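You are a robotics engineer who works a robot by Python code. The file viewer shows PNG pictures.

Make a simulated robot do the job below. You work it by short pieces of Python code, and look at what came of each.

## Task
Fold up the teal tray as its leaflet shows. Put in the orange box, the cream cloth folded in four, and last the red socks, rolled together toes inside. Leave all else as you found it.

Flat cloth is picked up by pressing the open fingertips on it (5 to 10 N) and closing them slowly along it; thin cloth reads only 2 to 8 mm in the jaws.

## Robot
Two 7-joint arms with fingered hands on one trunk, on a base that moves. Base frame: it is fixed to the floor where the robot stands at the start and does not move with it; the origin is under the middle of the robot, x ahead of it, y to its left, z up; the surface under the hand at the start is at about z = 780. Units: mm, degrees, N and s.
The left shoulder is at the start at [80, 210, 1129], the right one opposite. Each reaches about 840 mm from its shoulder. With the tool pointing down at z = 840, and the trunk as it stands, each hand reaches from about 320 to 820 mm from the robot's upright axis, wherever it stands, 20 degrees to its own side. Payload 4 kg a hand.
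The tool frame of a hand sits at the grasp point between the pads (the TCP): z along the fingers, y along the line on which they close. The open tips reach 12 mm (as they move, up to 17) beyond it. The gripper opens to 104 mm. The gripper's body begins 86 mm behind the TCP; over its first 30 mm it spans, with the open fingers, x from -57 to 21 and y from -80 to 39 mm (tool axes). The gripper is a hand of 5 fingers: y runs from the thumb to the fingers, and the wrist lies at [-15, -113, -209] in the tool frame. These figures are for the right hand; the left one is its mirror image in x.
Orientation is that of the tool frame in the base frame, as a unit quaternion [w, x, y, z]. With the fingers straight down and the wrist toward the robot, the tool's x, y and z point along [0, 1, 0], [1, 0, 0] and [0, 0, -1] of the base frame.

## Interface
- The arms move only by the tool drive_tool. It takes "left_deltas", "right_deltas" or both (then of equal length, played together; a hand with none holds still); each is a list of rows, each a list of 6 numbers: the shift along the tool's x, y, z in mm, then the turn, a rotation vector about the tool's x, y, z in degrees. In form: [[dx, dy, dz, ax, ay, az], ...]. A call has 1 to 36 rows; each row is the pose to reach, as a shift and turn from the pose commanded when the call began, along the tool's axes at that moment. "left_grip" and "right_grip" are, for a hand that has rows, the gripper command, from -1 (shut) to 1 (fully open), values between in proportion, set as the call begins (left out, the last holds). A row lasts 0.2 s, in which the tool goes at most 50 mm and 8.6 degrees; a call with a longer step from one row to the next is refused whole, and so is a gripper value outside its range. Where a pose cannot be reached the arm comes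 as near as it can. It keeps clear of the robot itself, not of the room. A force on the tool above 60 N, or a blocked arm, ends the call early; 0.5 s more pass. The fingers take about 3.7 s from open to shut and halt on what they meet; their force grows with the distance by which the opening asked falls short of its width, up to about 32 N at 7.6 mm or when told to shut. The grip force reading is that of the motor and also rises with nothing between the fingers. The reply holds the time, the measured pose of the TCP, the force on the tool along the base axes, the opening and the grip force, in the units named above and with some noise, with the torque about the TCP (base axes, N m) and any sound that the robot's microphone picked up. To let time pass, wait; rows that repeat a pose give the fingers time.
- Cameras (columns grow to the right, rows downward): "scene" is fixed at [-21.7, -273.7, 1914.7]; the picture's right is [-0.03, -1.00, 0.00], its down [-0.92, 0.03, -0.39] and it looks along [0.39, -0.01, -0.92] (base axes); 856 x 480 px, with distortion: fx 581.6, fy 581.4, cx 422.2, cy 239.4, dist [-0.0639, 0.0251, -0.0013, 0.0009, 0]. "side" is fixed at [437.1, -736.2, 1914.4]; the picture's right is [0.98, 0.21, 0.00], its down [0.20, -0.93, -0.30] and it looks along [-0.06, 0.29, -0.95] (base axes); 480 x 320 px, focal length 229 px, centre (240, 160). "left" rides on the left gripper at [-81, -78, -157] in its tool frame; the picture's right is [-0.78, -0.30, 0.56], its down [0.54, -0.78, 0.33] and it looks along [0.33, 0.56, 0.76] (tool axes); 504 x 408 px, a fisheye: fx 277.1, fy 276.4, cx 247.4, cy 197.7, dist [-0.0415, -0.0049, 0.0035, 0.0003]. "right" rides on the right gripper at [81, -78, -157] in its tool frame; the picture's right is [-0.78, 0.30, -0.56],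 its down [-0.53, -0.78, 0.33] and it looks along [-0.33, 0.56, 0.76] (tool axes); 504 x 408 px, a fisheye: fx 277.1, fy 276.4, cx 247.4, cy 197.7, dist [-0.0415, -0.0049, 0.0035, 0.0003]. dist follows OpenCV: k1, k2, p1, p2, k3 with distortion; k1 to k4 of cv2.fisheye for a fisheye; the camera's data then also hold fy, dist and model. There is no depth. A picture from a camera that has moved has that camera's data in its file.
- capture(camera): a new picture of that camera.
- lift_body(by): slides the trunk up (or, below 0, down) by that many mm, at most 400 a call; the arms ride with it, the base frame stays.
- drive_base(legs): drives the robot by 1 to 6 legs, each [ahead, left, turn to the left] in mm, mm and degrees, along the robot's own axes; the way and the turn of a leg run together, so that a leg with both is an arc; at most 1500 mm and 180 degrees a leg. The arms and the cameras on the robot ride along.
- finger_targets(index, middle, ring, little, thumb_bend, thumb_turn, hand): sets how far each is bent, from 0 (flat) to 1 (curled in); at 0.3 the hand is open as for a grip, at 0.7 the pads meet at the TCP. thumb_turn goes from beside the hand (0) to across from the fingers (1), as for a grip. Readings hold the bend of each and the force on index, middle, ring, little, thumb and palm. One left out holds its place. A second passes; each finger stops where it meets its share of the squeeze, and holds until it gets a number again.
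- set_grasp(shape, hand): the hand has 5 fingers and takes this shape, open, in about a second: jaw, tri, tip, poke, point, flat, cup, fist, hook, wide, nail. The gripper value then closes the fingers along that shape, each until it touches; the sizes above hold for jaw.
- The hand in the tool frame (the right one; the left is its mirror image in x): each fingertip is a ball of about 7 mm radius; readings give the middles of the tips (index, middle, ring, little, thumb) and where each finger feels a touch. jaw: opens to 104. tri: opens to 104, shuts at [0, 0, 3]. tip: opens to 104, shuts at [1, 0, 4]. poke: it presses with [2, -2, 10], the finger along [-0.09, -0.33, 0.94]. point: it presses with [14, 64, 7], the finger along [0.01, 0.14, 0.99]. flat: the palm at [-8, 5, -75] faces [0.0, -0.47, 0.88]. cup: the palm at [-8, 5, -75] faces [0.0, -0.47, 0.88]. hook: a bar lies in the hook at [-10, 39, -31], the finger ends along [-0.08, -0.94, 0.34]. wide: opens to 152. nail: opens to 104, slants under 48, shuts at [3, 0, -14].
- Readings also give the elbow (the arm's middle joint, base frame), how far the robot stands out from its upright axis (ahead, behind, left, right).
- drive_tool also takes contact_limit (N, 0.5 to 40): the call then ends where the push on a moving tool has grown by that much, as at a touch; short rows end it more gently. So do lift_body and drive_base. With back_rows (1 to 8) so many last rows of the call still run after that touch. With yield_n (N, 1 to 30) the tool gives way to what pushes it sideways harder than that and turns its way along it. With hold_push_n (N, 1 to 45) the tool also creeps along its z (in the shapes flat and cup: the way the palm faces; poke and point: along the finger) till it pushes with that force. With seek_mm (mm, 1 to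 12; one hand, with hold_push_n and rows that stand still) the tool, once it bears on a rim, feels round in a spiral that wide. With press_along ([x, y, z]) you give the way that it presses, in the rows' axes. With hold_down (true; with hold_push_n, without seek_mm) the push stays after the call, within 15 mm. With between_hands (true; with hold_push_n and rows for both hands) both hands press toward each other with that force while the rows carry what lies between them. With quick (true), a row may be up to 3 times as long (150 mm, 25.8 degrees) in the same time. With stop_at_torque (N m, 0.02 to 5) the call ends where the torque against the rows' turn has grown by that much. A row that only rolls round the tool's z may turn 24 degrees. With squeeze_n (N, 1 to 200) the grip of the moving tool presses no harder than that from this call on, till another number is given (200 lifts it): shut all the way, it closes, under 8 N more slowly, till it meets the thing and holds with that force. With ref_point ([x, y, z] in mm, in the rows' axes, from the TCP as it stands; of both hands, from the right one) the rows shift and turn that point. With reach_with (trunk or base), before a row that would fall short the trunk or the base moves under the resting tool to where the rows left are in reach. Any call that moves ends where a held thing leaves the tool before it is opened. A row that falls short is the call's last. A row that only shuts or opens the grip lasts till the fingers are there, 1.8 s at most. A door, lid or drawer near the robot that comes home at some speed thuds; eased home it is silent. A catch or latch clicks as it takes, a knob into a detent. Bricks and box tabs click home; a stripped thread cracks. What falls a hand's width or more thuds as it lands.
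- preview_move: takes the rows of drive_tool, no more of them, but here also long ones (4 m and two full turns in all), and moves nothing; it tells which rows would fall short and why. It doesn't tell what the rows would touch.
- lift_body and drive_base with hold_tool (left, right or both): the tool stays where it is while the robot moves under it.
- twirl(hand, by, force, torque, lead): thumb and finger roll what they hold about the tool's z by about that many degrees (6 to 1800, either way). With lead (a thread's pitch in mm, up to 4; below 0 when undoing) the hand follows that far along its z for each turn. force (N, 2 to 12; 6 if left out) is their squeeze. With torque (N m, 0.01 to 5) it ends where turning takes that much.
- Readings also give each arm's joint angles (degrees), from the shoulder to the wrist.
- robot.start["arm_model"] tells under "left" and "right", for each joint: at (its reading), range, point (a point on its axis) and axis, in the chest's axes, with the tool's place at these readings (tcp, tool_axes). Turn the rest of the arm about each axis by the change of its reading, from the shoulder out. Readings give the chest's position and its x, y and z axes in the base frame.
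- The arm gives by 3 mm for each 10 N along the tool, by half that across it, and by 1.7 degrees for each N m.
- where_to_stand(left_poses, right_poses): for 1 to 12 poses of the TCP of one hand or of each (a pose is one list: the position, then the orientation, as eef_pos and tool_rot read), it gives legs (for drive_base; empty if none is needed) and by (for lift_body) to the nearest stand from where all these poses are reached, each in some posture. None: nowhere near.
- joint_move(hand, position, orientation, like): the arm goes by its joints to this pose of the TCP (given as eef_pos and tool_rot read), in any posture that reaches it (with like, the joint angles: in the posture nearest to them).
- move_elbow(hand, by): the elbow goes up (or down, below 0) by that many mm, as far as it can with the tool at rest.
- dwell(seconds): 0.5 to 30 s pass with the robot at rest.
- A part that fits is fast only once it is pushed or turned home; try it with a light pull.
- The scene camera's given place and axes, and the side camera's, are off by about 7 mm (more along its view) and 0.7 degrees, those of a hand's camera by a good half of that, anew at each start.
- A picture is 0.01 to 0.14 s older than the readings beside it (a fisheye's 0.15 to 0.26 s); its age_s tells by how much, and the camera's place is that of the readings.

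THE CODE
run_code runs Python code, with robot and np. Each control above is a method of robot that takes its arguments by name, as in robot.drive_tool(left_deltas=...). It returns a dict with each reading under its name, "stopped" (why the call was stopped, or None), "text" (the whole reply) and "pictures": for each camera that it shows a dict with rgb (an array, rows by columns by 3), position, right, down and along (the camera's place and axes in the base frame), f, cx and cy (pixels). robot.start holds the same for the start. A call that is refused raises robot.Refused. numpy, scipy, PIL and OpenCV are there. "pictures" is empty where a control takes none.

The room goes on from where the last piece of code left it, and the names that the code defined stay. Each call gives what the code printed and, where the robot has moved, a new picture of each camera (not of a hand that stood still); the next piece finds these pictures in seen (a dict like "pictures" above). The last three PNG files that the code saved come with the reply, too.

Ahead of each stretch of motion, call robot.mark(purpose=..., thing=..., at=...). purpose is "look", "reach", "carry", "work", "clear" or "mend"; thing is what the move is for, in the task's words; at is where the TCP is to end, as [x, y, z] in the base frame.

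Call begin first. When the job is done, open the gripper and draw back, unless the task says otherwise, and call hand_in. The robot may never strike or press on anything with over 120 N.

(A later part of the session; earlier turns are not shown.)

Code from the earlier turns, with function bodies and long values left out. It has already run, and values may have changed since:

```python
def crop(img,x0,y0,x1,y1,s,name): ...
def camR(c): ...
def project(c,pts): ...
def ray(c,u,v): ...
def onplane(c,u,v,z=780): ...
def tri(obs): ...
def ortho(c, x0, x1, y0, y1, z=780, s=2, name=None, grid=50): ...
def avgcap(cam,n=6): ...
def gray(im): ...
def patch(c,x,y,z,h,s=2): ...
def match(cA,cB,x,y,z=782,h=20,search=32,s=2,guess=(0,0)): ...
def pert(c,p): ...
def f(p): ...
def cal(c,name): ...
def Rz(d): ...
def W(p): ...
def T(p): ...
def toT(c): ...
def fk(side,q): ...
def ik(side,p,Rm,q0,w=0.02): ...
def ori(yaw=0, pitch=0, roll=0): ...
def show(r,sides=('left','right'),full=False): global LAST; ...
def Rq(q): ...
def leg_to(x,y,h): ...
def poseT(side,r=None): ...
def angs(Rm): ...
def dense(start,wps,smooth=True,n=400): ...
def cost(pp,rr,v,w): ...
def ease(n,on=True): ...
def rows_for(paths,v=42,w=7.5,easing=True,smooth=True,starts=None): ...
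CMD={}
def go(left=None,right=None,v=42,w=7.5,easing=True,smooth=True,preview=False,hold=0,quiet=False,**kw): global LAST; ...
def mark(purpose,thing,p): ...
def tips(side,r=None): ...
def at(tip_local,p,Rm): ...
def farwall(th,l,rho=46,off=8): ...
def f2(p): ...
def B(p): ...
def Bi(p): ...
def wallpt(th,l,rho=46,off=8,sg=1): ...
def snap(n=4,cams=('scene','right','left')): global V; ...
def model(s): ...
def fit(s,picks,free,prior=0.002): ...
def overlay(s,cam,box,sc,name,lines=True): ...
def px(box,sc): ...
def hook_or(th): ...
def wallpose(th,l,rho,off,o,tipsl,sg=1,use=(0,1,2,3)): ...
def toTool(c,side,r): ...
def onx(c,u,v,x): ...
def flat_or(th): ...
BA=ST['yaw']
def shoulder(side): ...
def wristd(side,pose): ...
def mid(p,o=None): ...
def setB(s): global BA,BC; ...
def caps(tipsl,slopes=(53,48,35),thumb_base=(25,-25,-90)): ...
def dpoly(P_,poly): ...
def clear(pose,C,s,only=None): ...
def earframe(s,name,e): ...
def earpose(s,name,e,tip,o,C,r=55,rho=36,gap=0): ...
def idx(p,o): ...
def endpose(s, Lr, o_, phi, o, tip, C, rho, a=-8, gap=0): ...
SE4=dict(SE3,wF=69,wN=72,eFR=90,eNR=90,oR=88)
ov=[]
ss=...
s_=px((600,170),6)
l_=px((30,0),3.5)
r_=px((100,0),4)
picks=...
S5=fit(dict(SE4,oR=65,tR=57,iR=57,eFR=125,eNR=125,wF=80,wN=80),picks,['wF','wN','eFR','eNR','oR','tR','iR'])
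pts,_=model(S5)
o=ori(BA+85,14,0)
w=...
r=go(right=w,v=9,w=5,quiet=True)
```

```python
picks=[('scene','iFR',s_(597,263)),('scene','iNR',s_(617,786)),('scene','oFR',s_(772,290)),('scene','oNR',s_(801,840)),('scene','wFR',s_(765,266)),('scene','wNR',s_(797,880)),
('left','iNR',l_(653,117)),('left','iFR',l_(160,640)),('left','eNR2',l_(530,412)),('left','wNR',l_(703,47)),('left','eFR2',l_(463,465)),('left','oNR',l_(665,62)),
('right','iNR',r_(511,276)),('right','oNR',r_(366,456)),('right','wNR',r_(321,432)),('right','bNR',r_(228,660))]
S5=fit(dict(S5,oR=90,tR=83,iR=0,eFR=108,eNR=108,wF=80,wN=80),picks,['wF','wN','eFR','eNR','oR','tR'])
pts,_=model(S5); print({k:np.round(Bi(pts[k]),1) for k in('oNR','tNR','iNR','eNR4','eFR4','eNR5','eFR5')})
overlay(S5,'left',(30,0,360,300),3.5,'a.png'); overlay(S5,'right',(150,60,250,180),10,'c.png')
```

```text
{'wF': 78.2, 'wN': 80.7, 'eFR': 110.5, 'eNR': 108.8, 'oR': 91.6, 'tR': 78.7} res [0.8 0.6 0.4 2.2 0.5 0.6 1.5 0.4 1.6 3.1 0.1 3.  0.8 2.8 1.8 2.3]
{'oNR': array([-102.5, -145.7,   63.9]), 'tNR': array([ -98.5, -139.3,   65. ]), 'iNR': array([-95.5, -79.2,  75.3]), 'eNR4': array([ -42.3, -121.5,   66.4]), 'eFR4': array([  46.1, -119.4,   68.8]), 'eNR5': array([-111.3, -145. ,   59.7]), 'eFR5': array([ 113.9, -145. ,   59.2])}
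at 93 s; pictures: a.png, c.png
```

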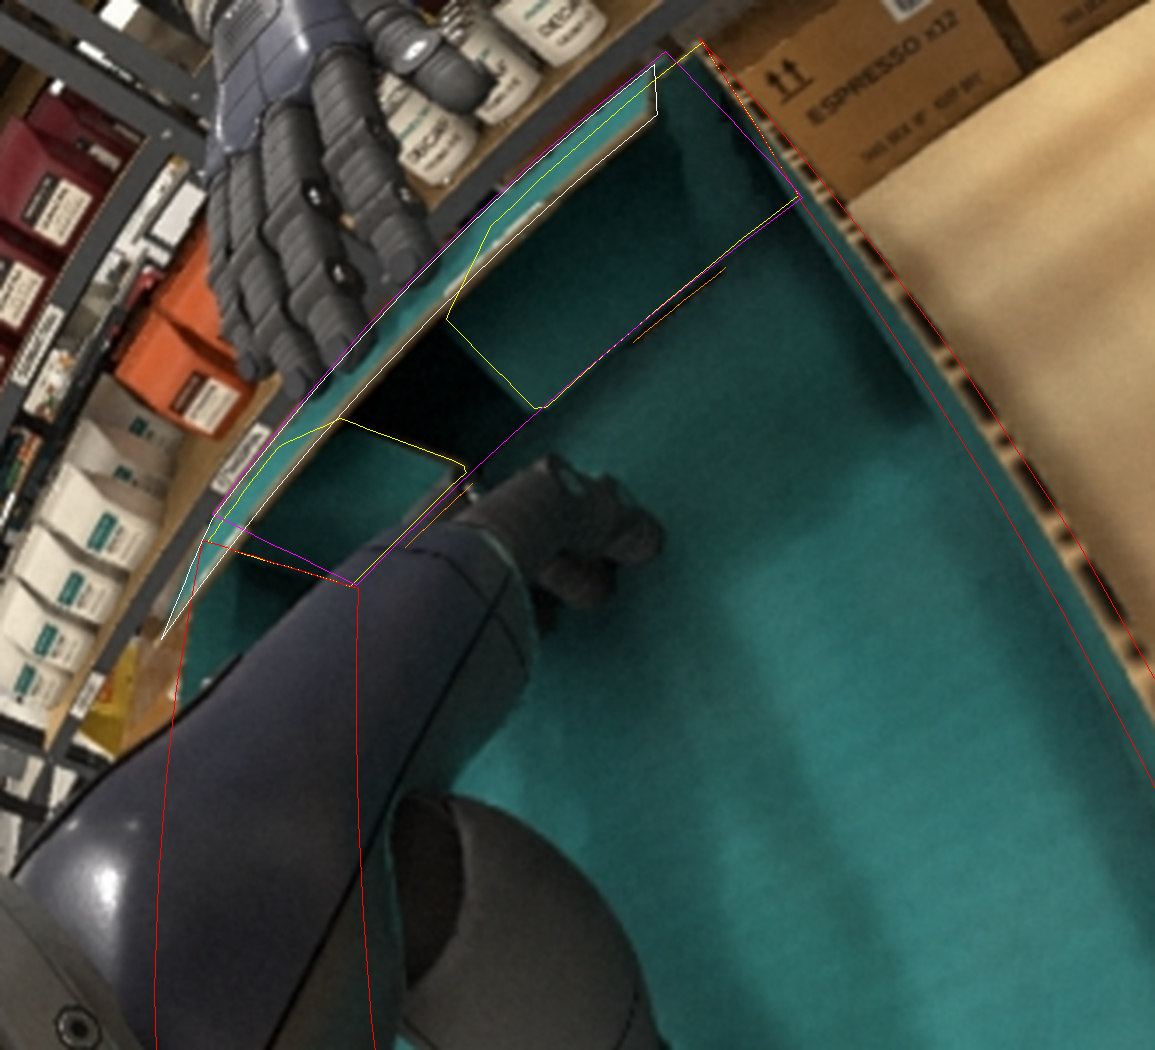

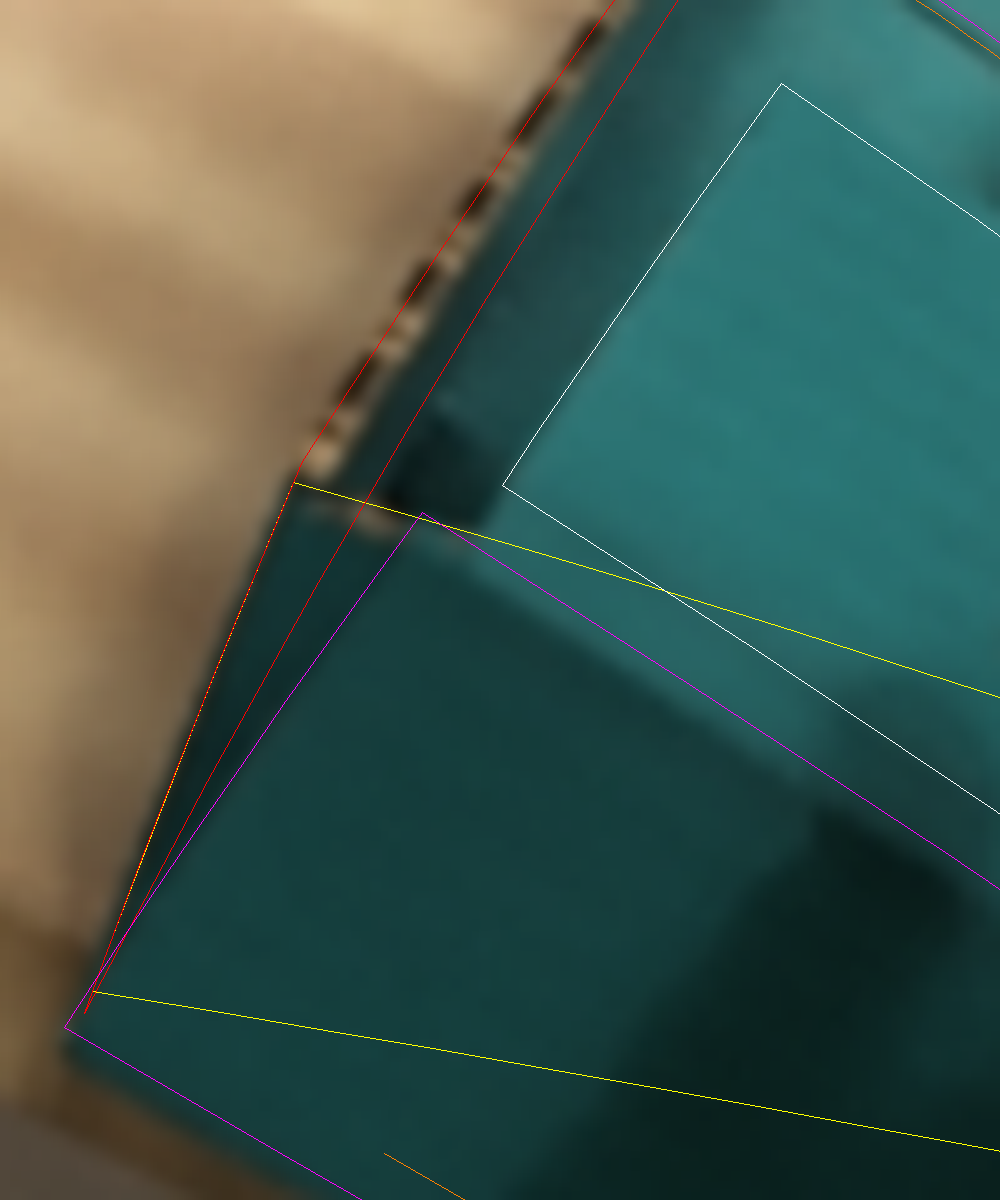

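```python
CMD['right']=w[-1]
w=[mid(B((-6,-111,65)),ori(BA+85,7,0)),mid(B((-6,-112,56)),ori(BA+86,3,0)),mid(B((-6,-111,46)),ori(BA+87,-2,0))]
r=go(right=w,v=6,w=3,quiet=True,contact_limit=12); show(r); print(np.round([Bi(x) for x in tips('right')],1), r.get('right_touch'),r['right_fingertips'][1])
snap(3); overlay(ss,'scene',(600,170,830,360),6,'b.png',False); overlay(ss,'left',(30,0,360,300),3.5,'a.png',False); overlay(ss,'right',(100,0,400,300),4,'c.png',False)
```

```text
t 94.3 stopped: None
left T [-13.  -32.4  -5.1] F [-2.1  3.6 23. ] gap 151.9 gf 0.0 ff [0.0, 14.3, 0.1, 0.1, 6.3, 0.1] q [-30.  48.  49.  48.   4. -88. -97.]
right T [ -21.5 -270.7   36.9] F [-1.3  0.5  9.3] gap 0.0 gf 0.1 ff [2.0, 2.9, 2.1, 0.0, 0.0, 0.1] q [ 30.  44. -25.  56.  54. -97. -88.]
right joints allow a turn about the tool's z of: [260.0, -80.0]
[[ -27.4 -115.6   59.3]
 [  -5.  -105.7   55.4]
 [  17.1 -116.3   58.8]
 [  37.7 -140.8   70.1]
 [ -58.3 -153.1   80.2]] [[12.6, 96.2, -20.9], [-11.1, 106.1, -17.8], [-33.4, 96.6, -21.1], None, None] [-10.6, 107.8, -22.5]
at 94 s; pictures: scene, right, side, b.png, a.png, c.png
```

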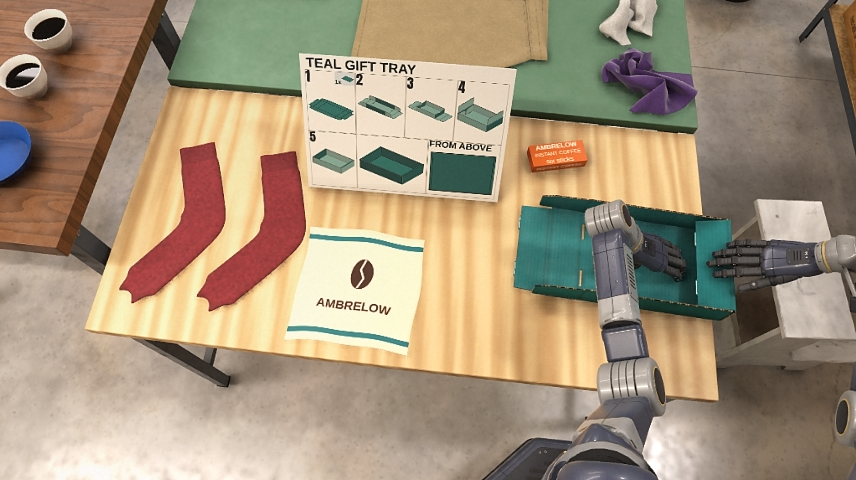

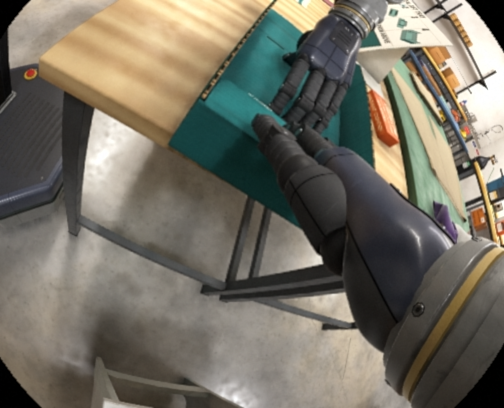

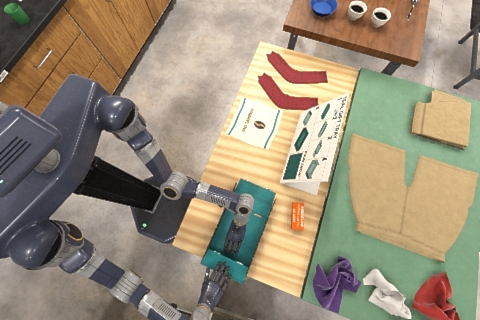

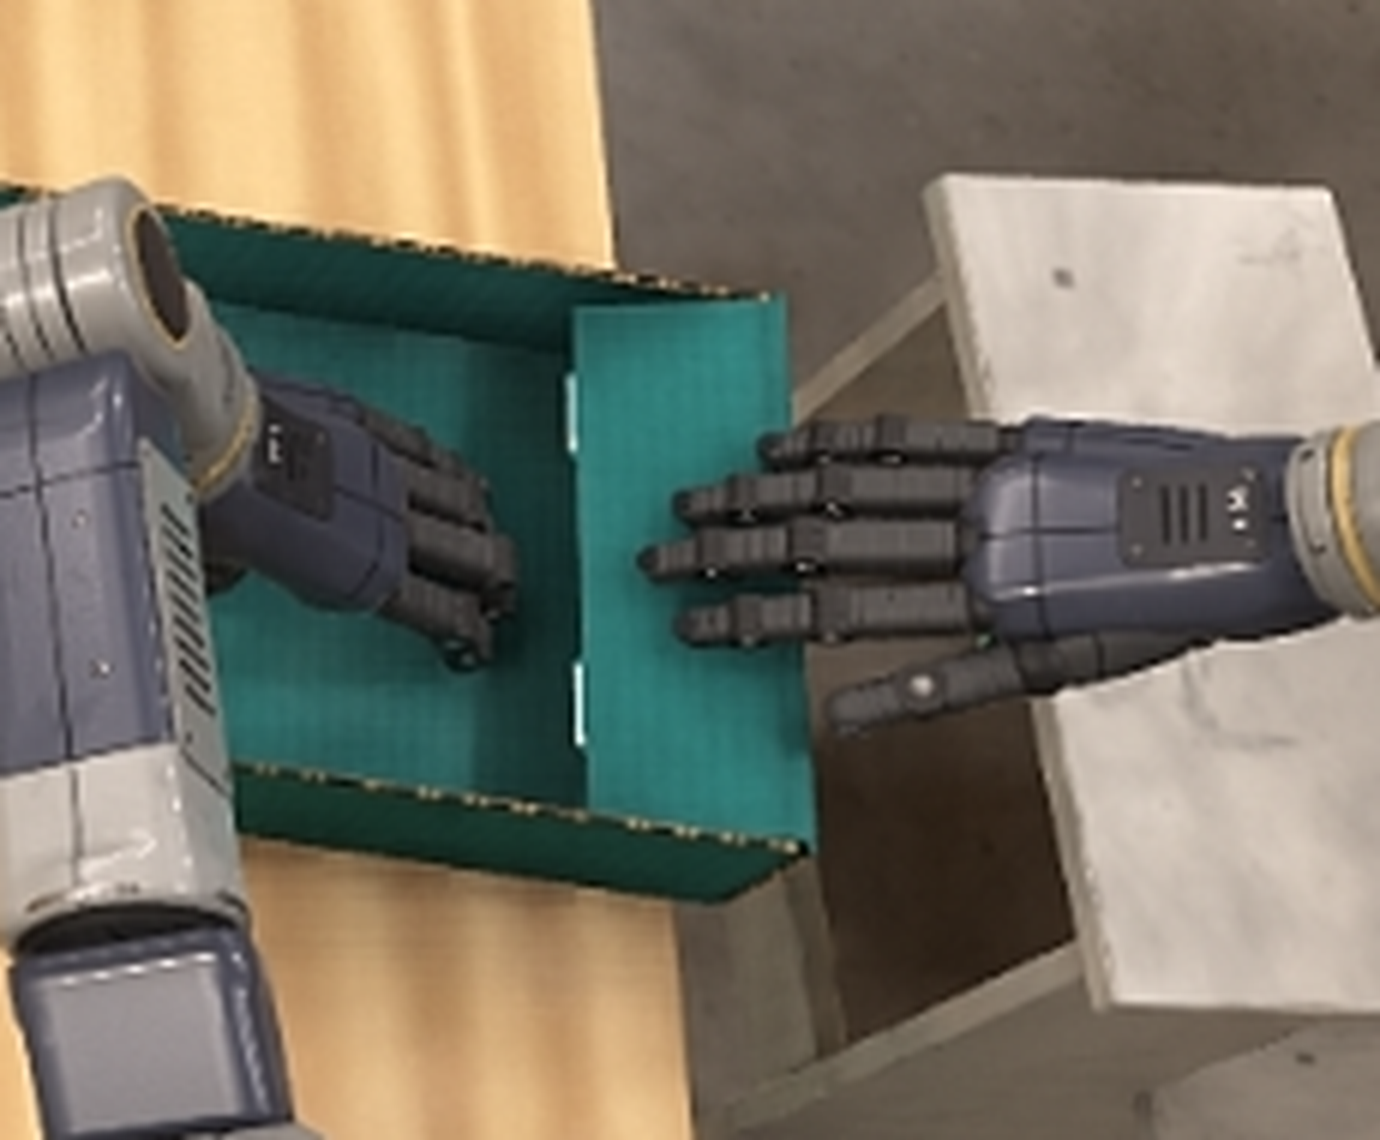

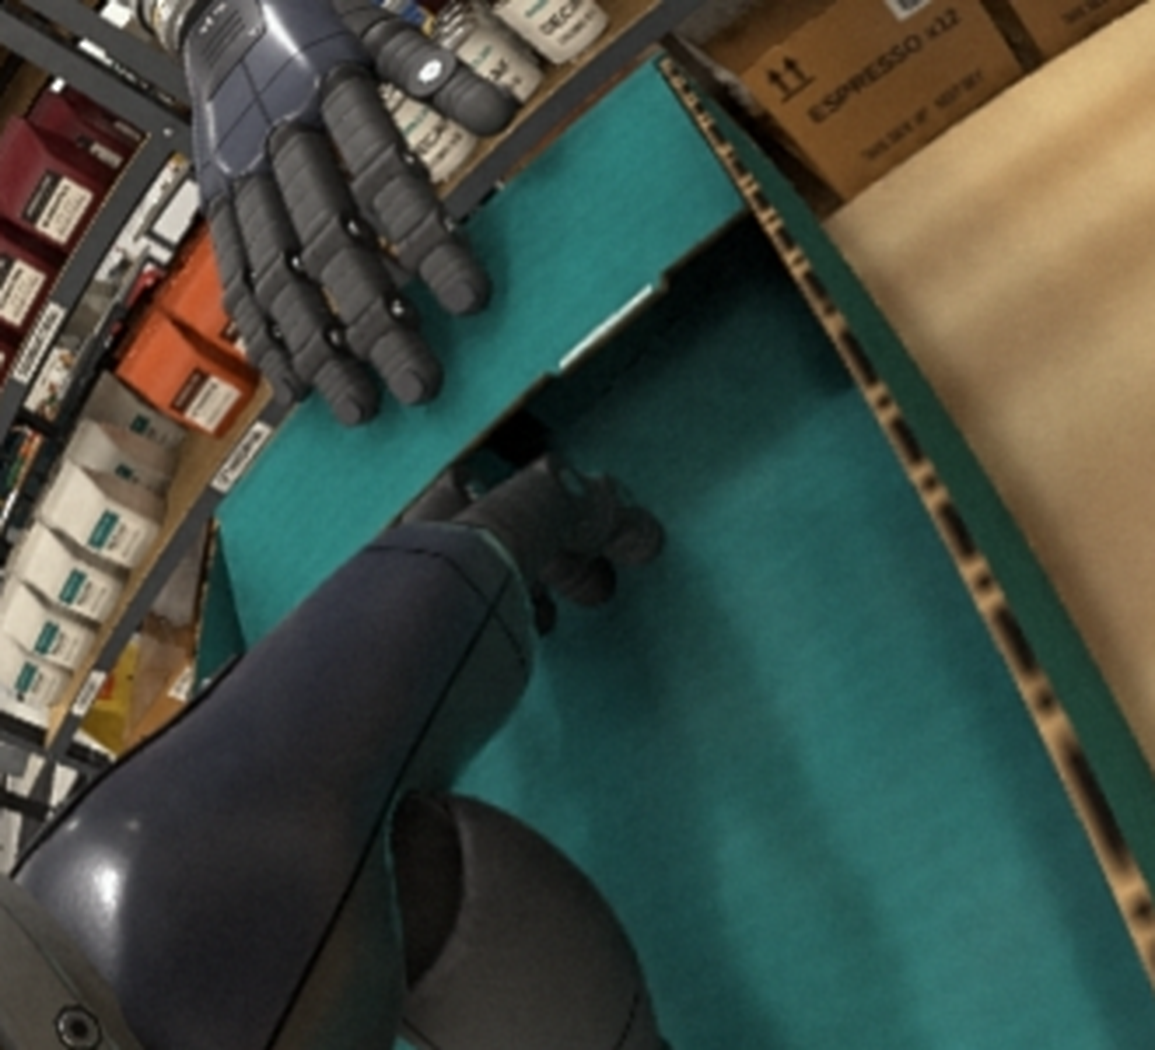

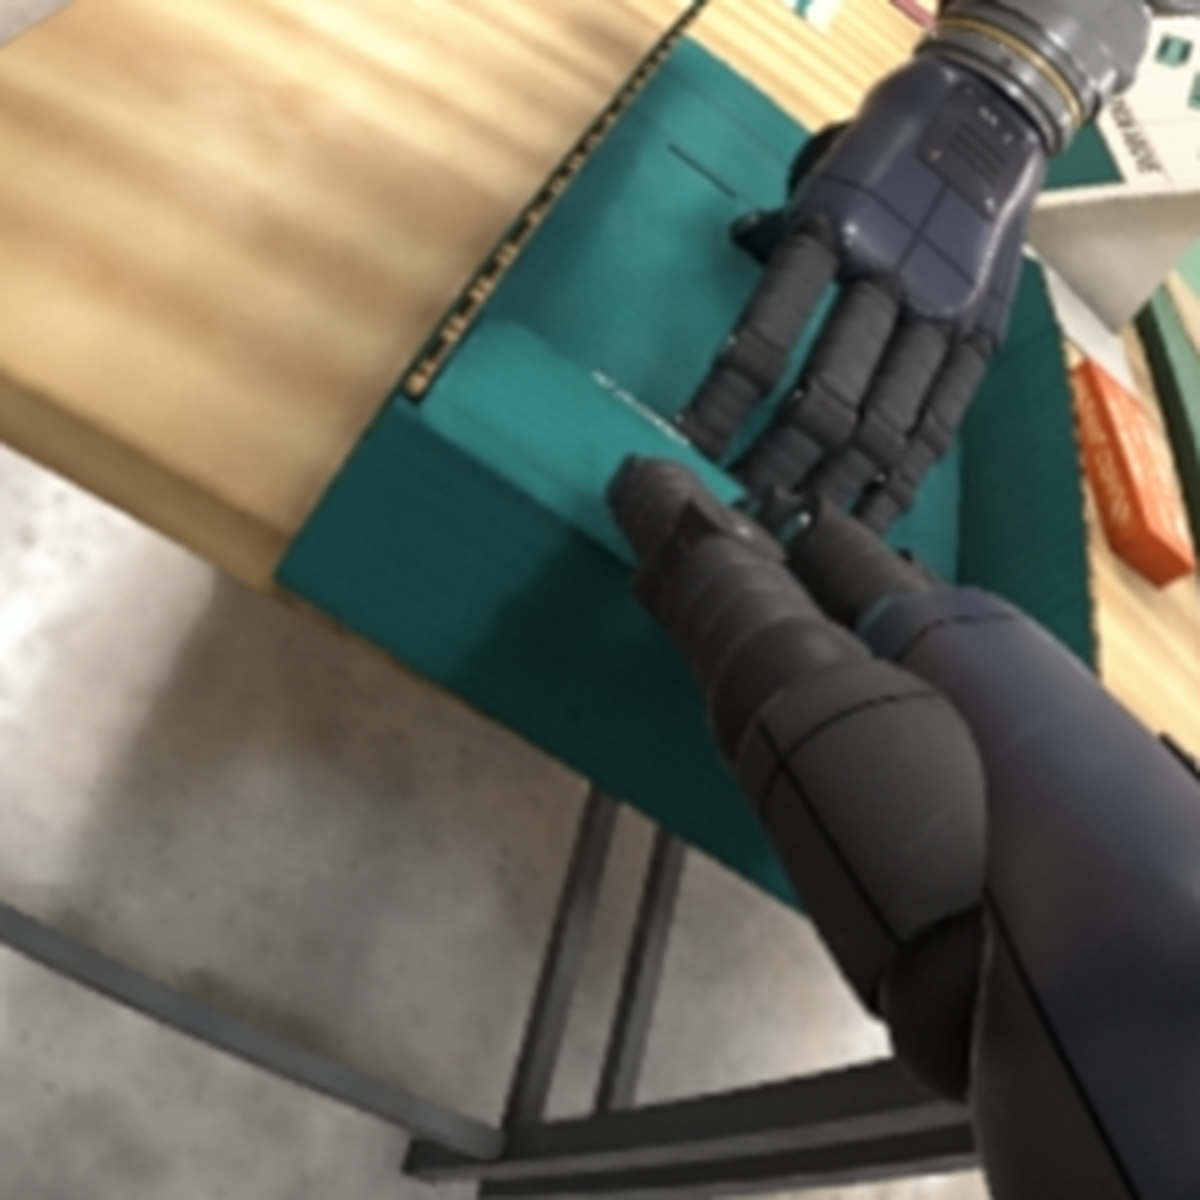

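```python
CMD['right']=w[-1]
o=ori(BA+90,-2,0)
w=[mid(B((-3,-102,43)),ori(BA+88.5,-2,0)),mid(B((0,-93,39)),o)]
r=go(right=w,v=7,w=3,quiet=True); show(r); print(np.round([Bi(x) for x in tips('right')],1), r.get('right_touch'))
r=robot.set_grasp(shape='jaw',hand='right'); show(r); print(np.round([Bi(x) for x in tips('right')],1), r.get('right_touch'))
snap(3); overlay(ss,'scene',(600,170,830,360),6,'b.png',False); overlay(ss,'left',(30,0,360,300),3.5,'a.png',False); overlay(ss,'right',(100,0,400,300),4,'c.png',False)
```

```text
t 95.8 stopped: None
left T [-13.2 -32.4  -5.1] F [-2.   3.6 22.6] gap 151.9 gf 0.2 ff [0.1, 14.1, 0.0, 0.0, 5.9, 0.0] q [-30.  48.  49.  47.   4. -88. -97.]
right T [  -9.2 -254.7   32.2] F [-3.8 -1.9 12.5] gap 96.0 gf 0.0 ff [2.4, 5.9, 2.1, 0.1, 0.0, 0.0] q [ 26.  46. -26.  51.  55. -96. -91.]
right joints allow a turn about the tool's z of: [240.0, -50.0]
[[ -21.9 -100.    53.7]
 [  -0.   -88.6   49. ]
 [  21.4 -100.3   52.9]
 [  44.8 -121.4   66.3]
 [ -50.4 -139.1   75.8]] [[12.3, 94.4, -20.4], [-9.8, 104.6, -15.9], [-32.2, 95.4, -19.2], None, None]
t 96.7 stopped: None
left T [-14.  -30.5  -5.1] F [-0.  -4.  20.8] gap 151.8 gf 0.1 ff [0.0, 11.0, 0.1, 0.0, 7.6, 0.0] q [-31.  49.  49.  47.   4. -88. -96.]
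right T [  -7.9 -238.9   43. ] F [-1.6 24.6 28.2] gap 99.8 gf 0.1 ff [17.0, 10.9, 6.1, 0.1, 0.0, 0.0] q [ 26.  47. -25.  51.  57. -96. -91.]
[[-2.110e+01 -1.010e+02  5.150e+01]
 [ 2.000e-01 -9.520e+01  4.910e+01]
 [ 1.980e+01 -1.017e+02  5.190e+01]
 [ 3.350e+01 -1.201e+02  6.360e+01]
 [-1.430e+01 -2.351e+02  3.340e+01]] [[10.8, 79.4, -5.9], [-10.7, 83.7, -2.1], [-31.5, 77.8, -5.0], None, None]
at 97 s; pictures: scene, right, side, b.png, a.png, c.png
```

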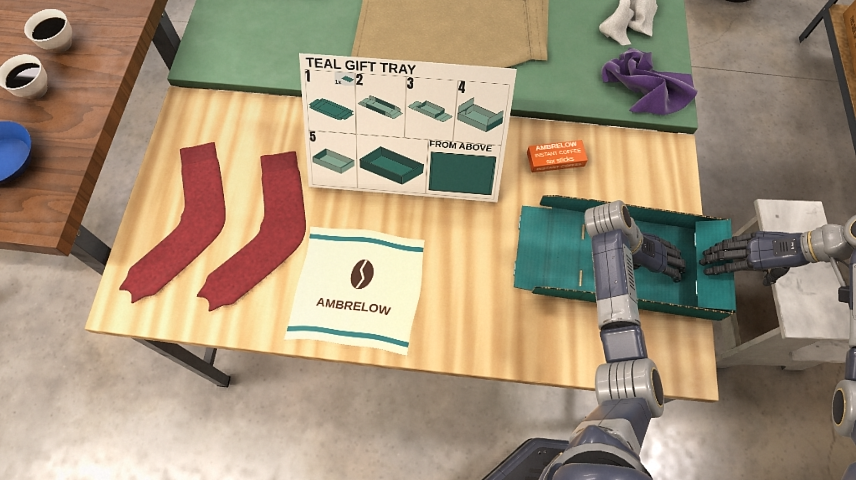

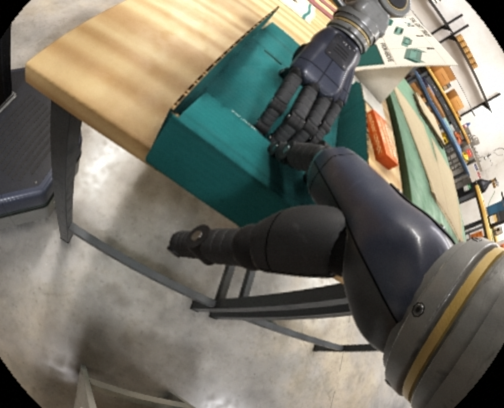

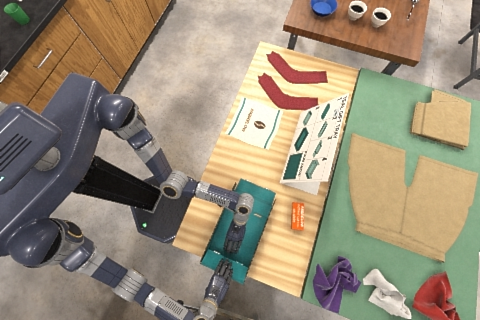

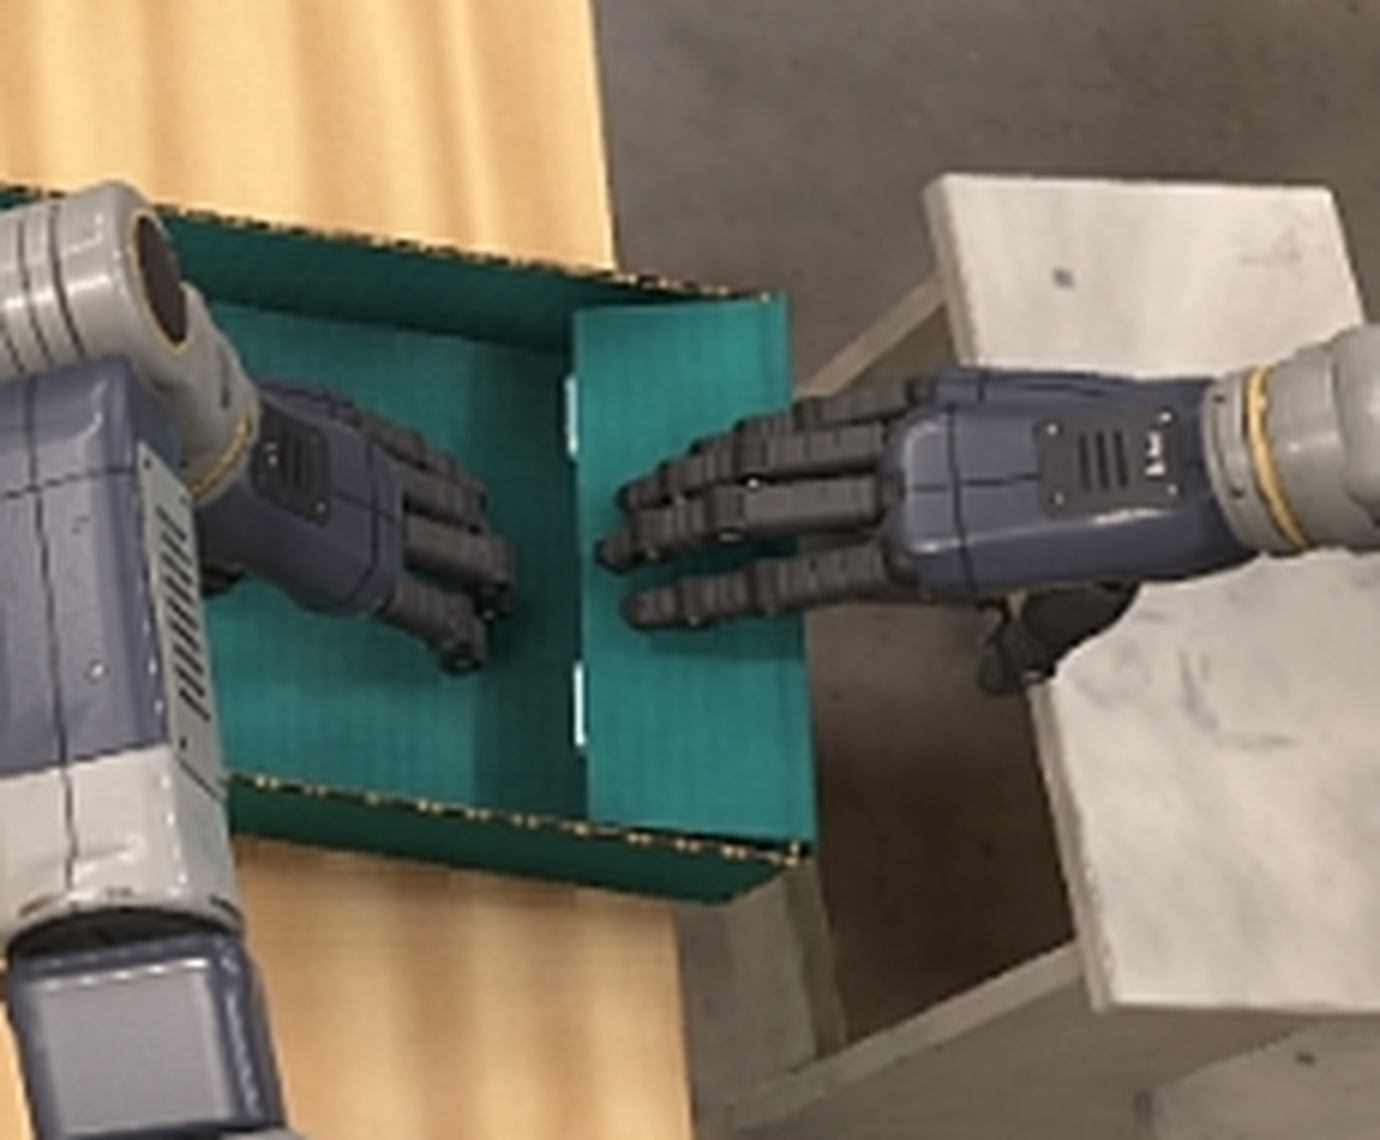

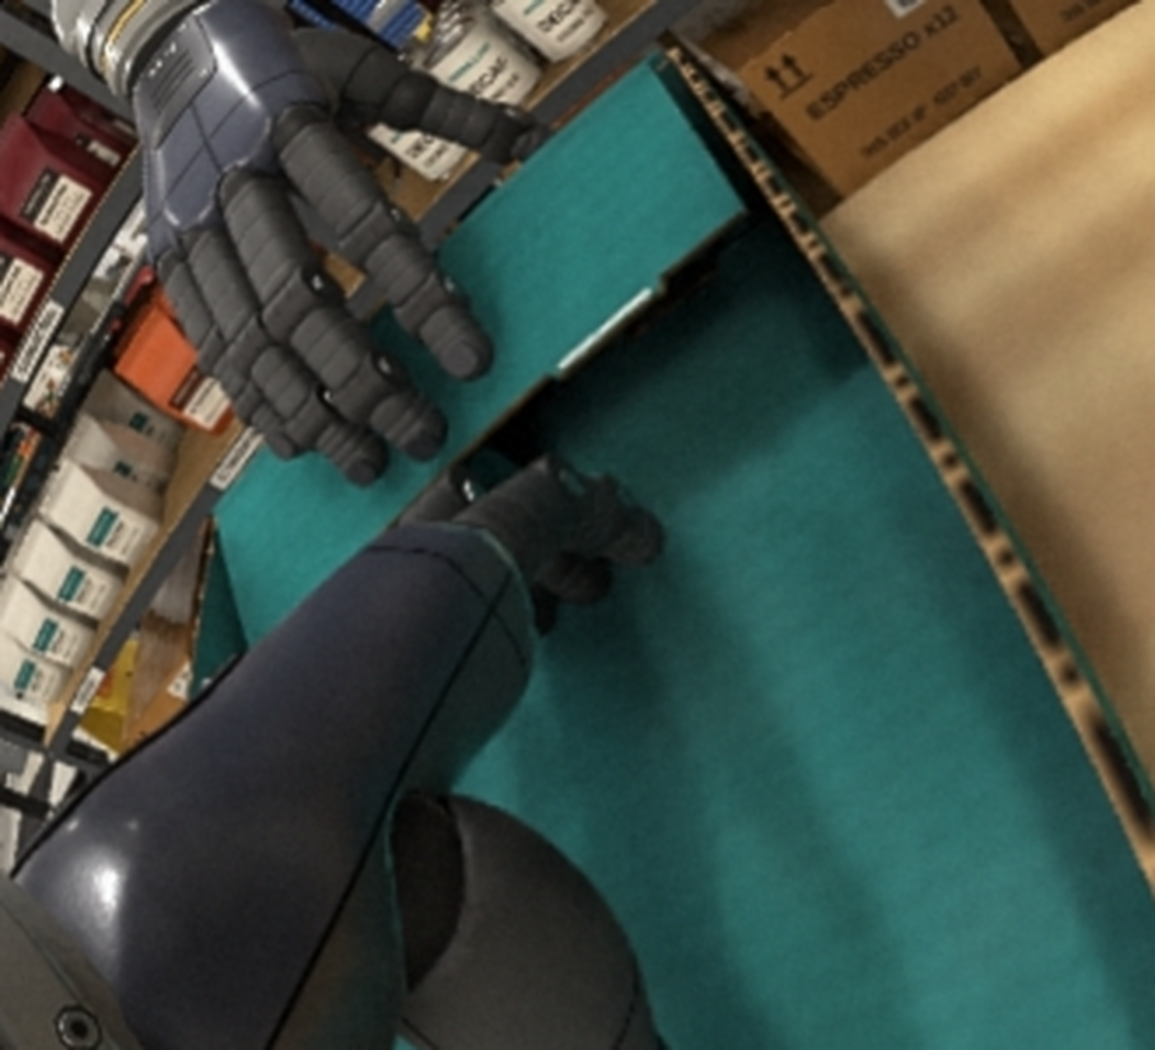

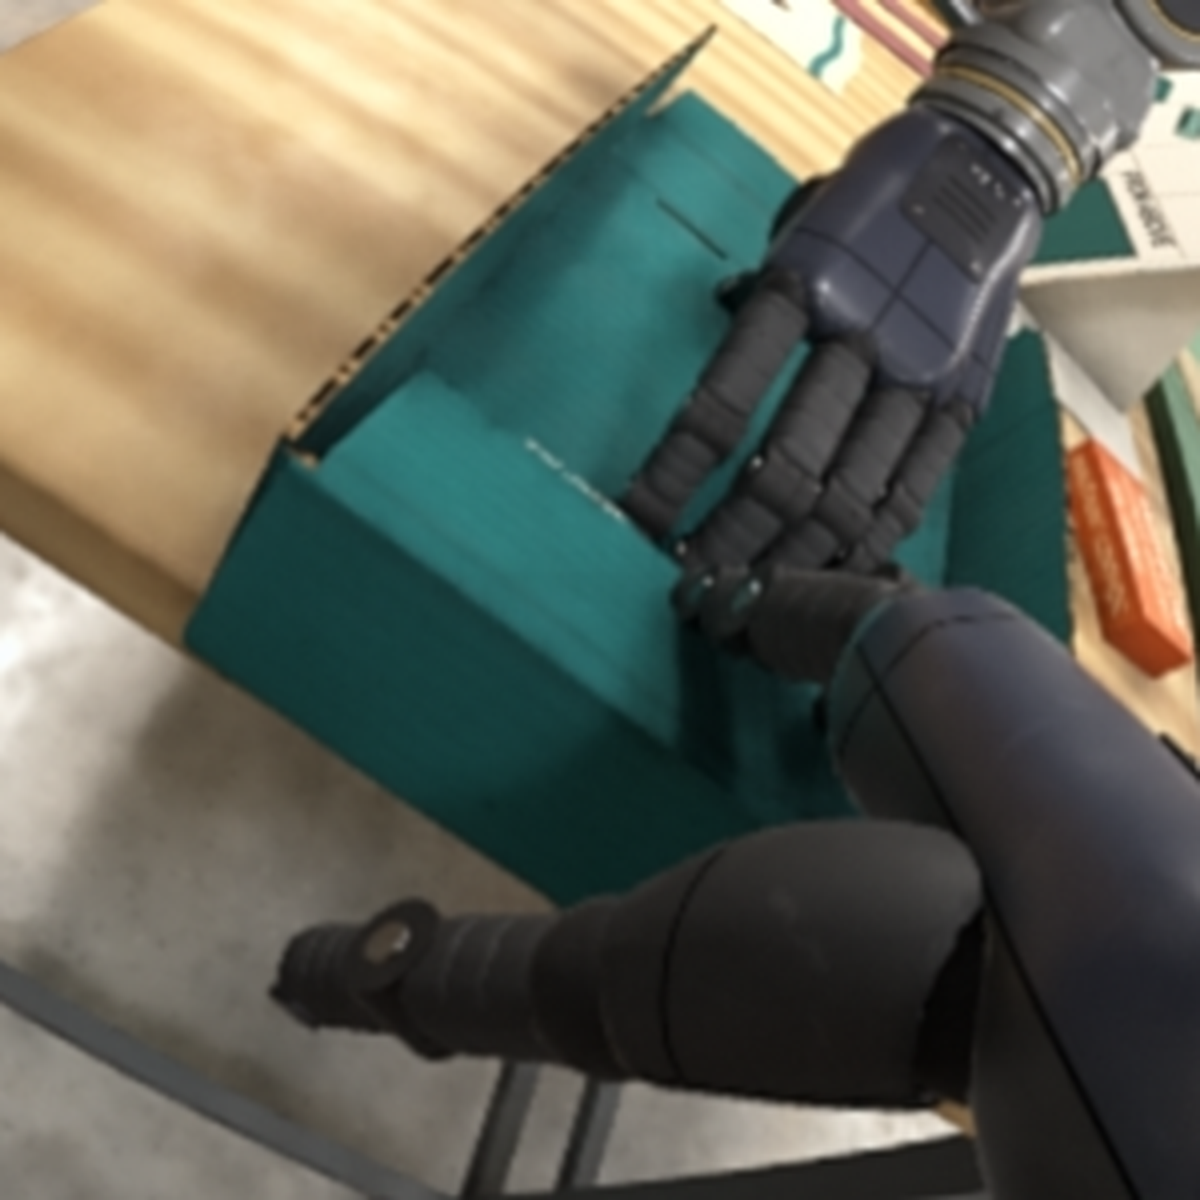

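```python
CMD['right']=w[-1]
o=ori(BA+90,-2,0)
w=[(B((11,-175,41)),o),(B((11,-156,55)),o),(B((11,-156,72)),o)]
mark('mend','teal tray: free the far right ear under the inner wall',w[-1][0])
r=go(right=w,v=10,w=3,quiet=True,hold=1); show(r); print(np.round([Bi(x) for x in tips('right')],1), r.get('right_touch'))
snap(3); overlay(ss,'scene',(600,170,830,360),6,'b.png',False); overlay(ss,'left',(30,0,360,300),3.5,'a.png',False); overlay(ss,'right',(100,0,400,300),4,'c.png',False)
```

```text
t 99.1 stopped: None
left T [-13.  -34.6  -5.2] F [-5.  -0.8 24.3] gap 151.9 gf 0.1 ff [0.0, 14.7, 0.1, 0.0, 6.4, 0.0] q [-31.  48.  49.  48.   4. -88. -96.]
right T [  13.2 -214.4   74.6] F [-0.9  0.9 -0.5] gap 97.6 gf 0.0 ff [0.0, 0.0, 0.0, 0.0, 0.1, 0.0] q [ 20.  51. -25.  52.  55. -97. -82.]
right joints allow a turn about the tool's z of: [230.0, -50.0]
[[   4.5 -101.6   65.1]
 [  23.6  -95.7   65.8]
 [  37.6  -95.7   68.4]
 [  53.7  -98.3   89.2]
 [  10.6 -213.6   70.9]] None
at 100 s; pictures: scene, right, left, side, b.png, a.png, c.png
```

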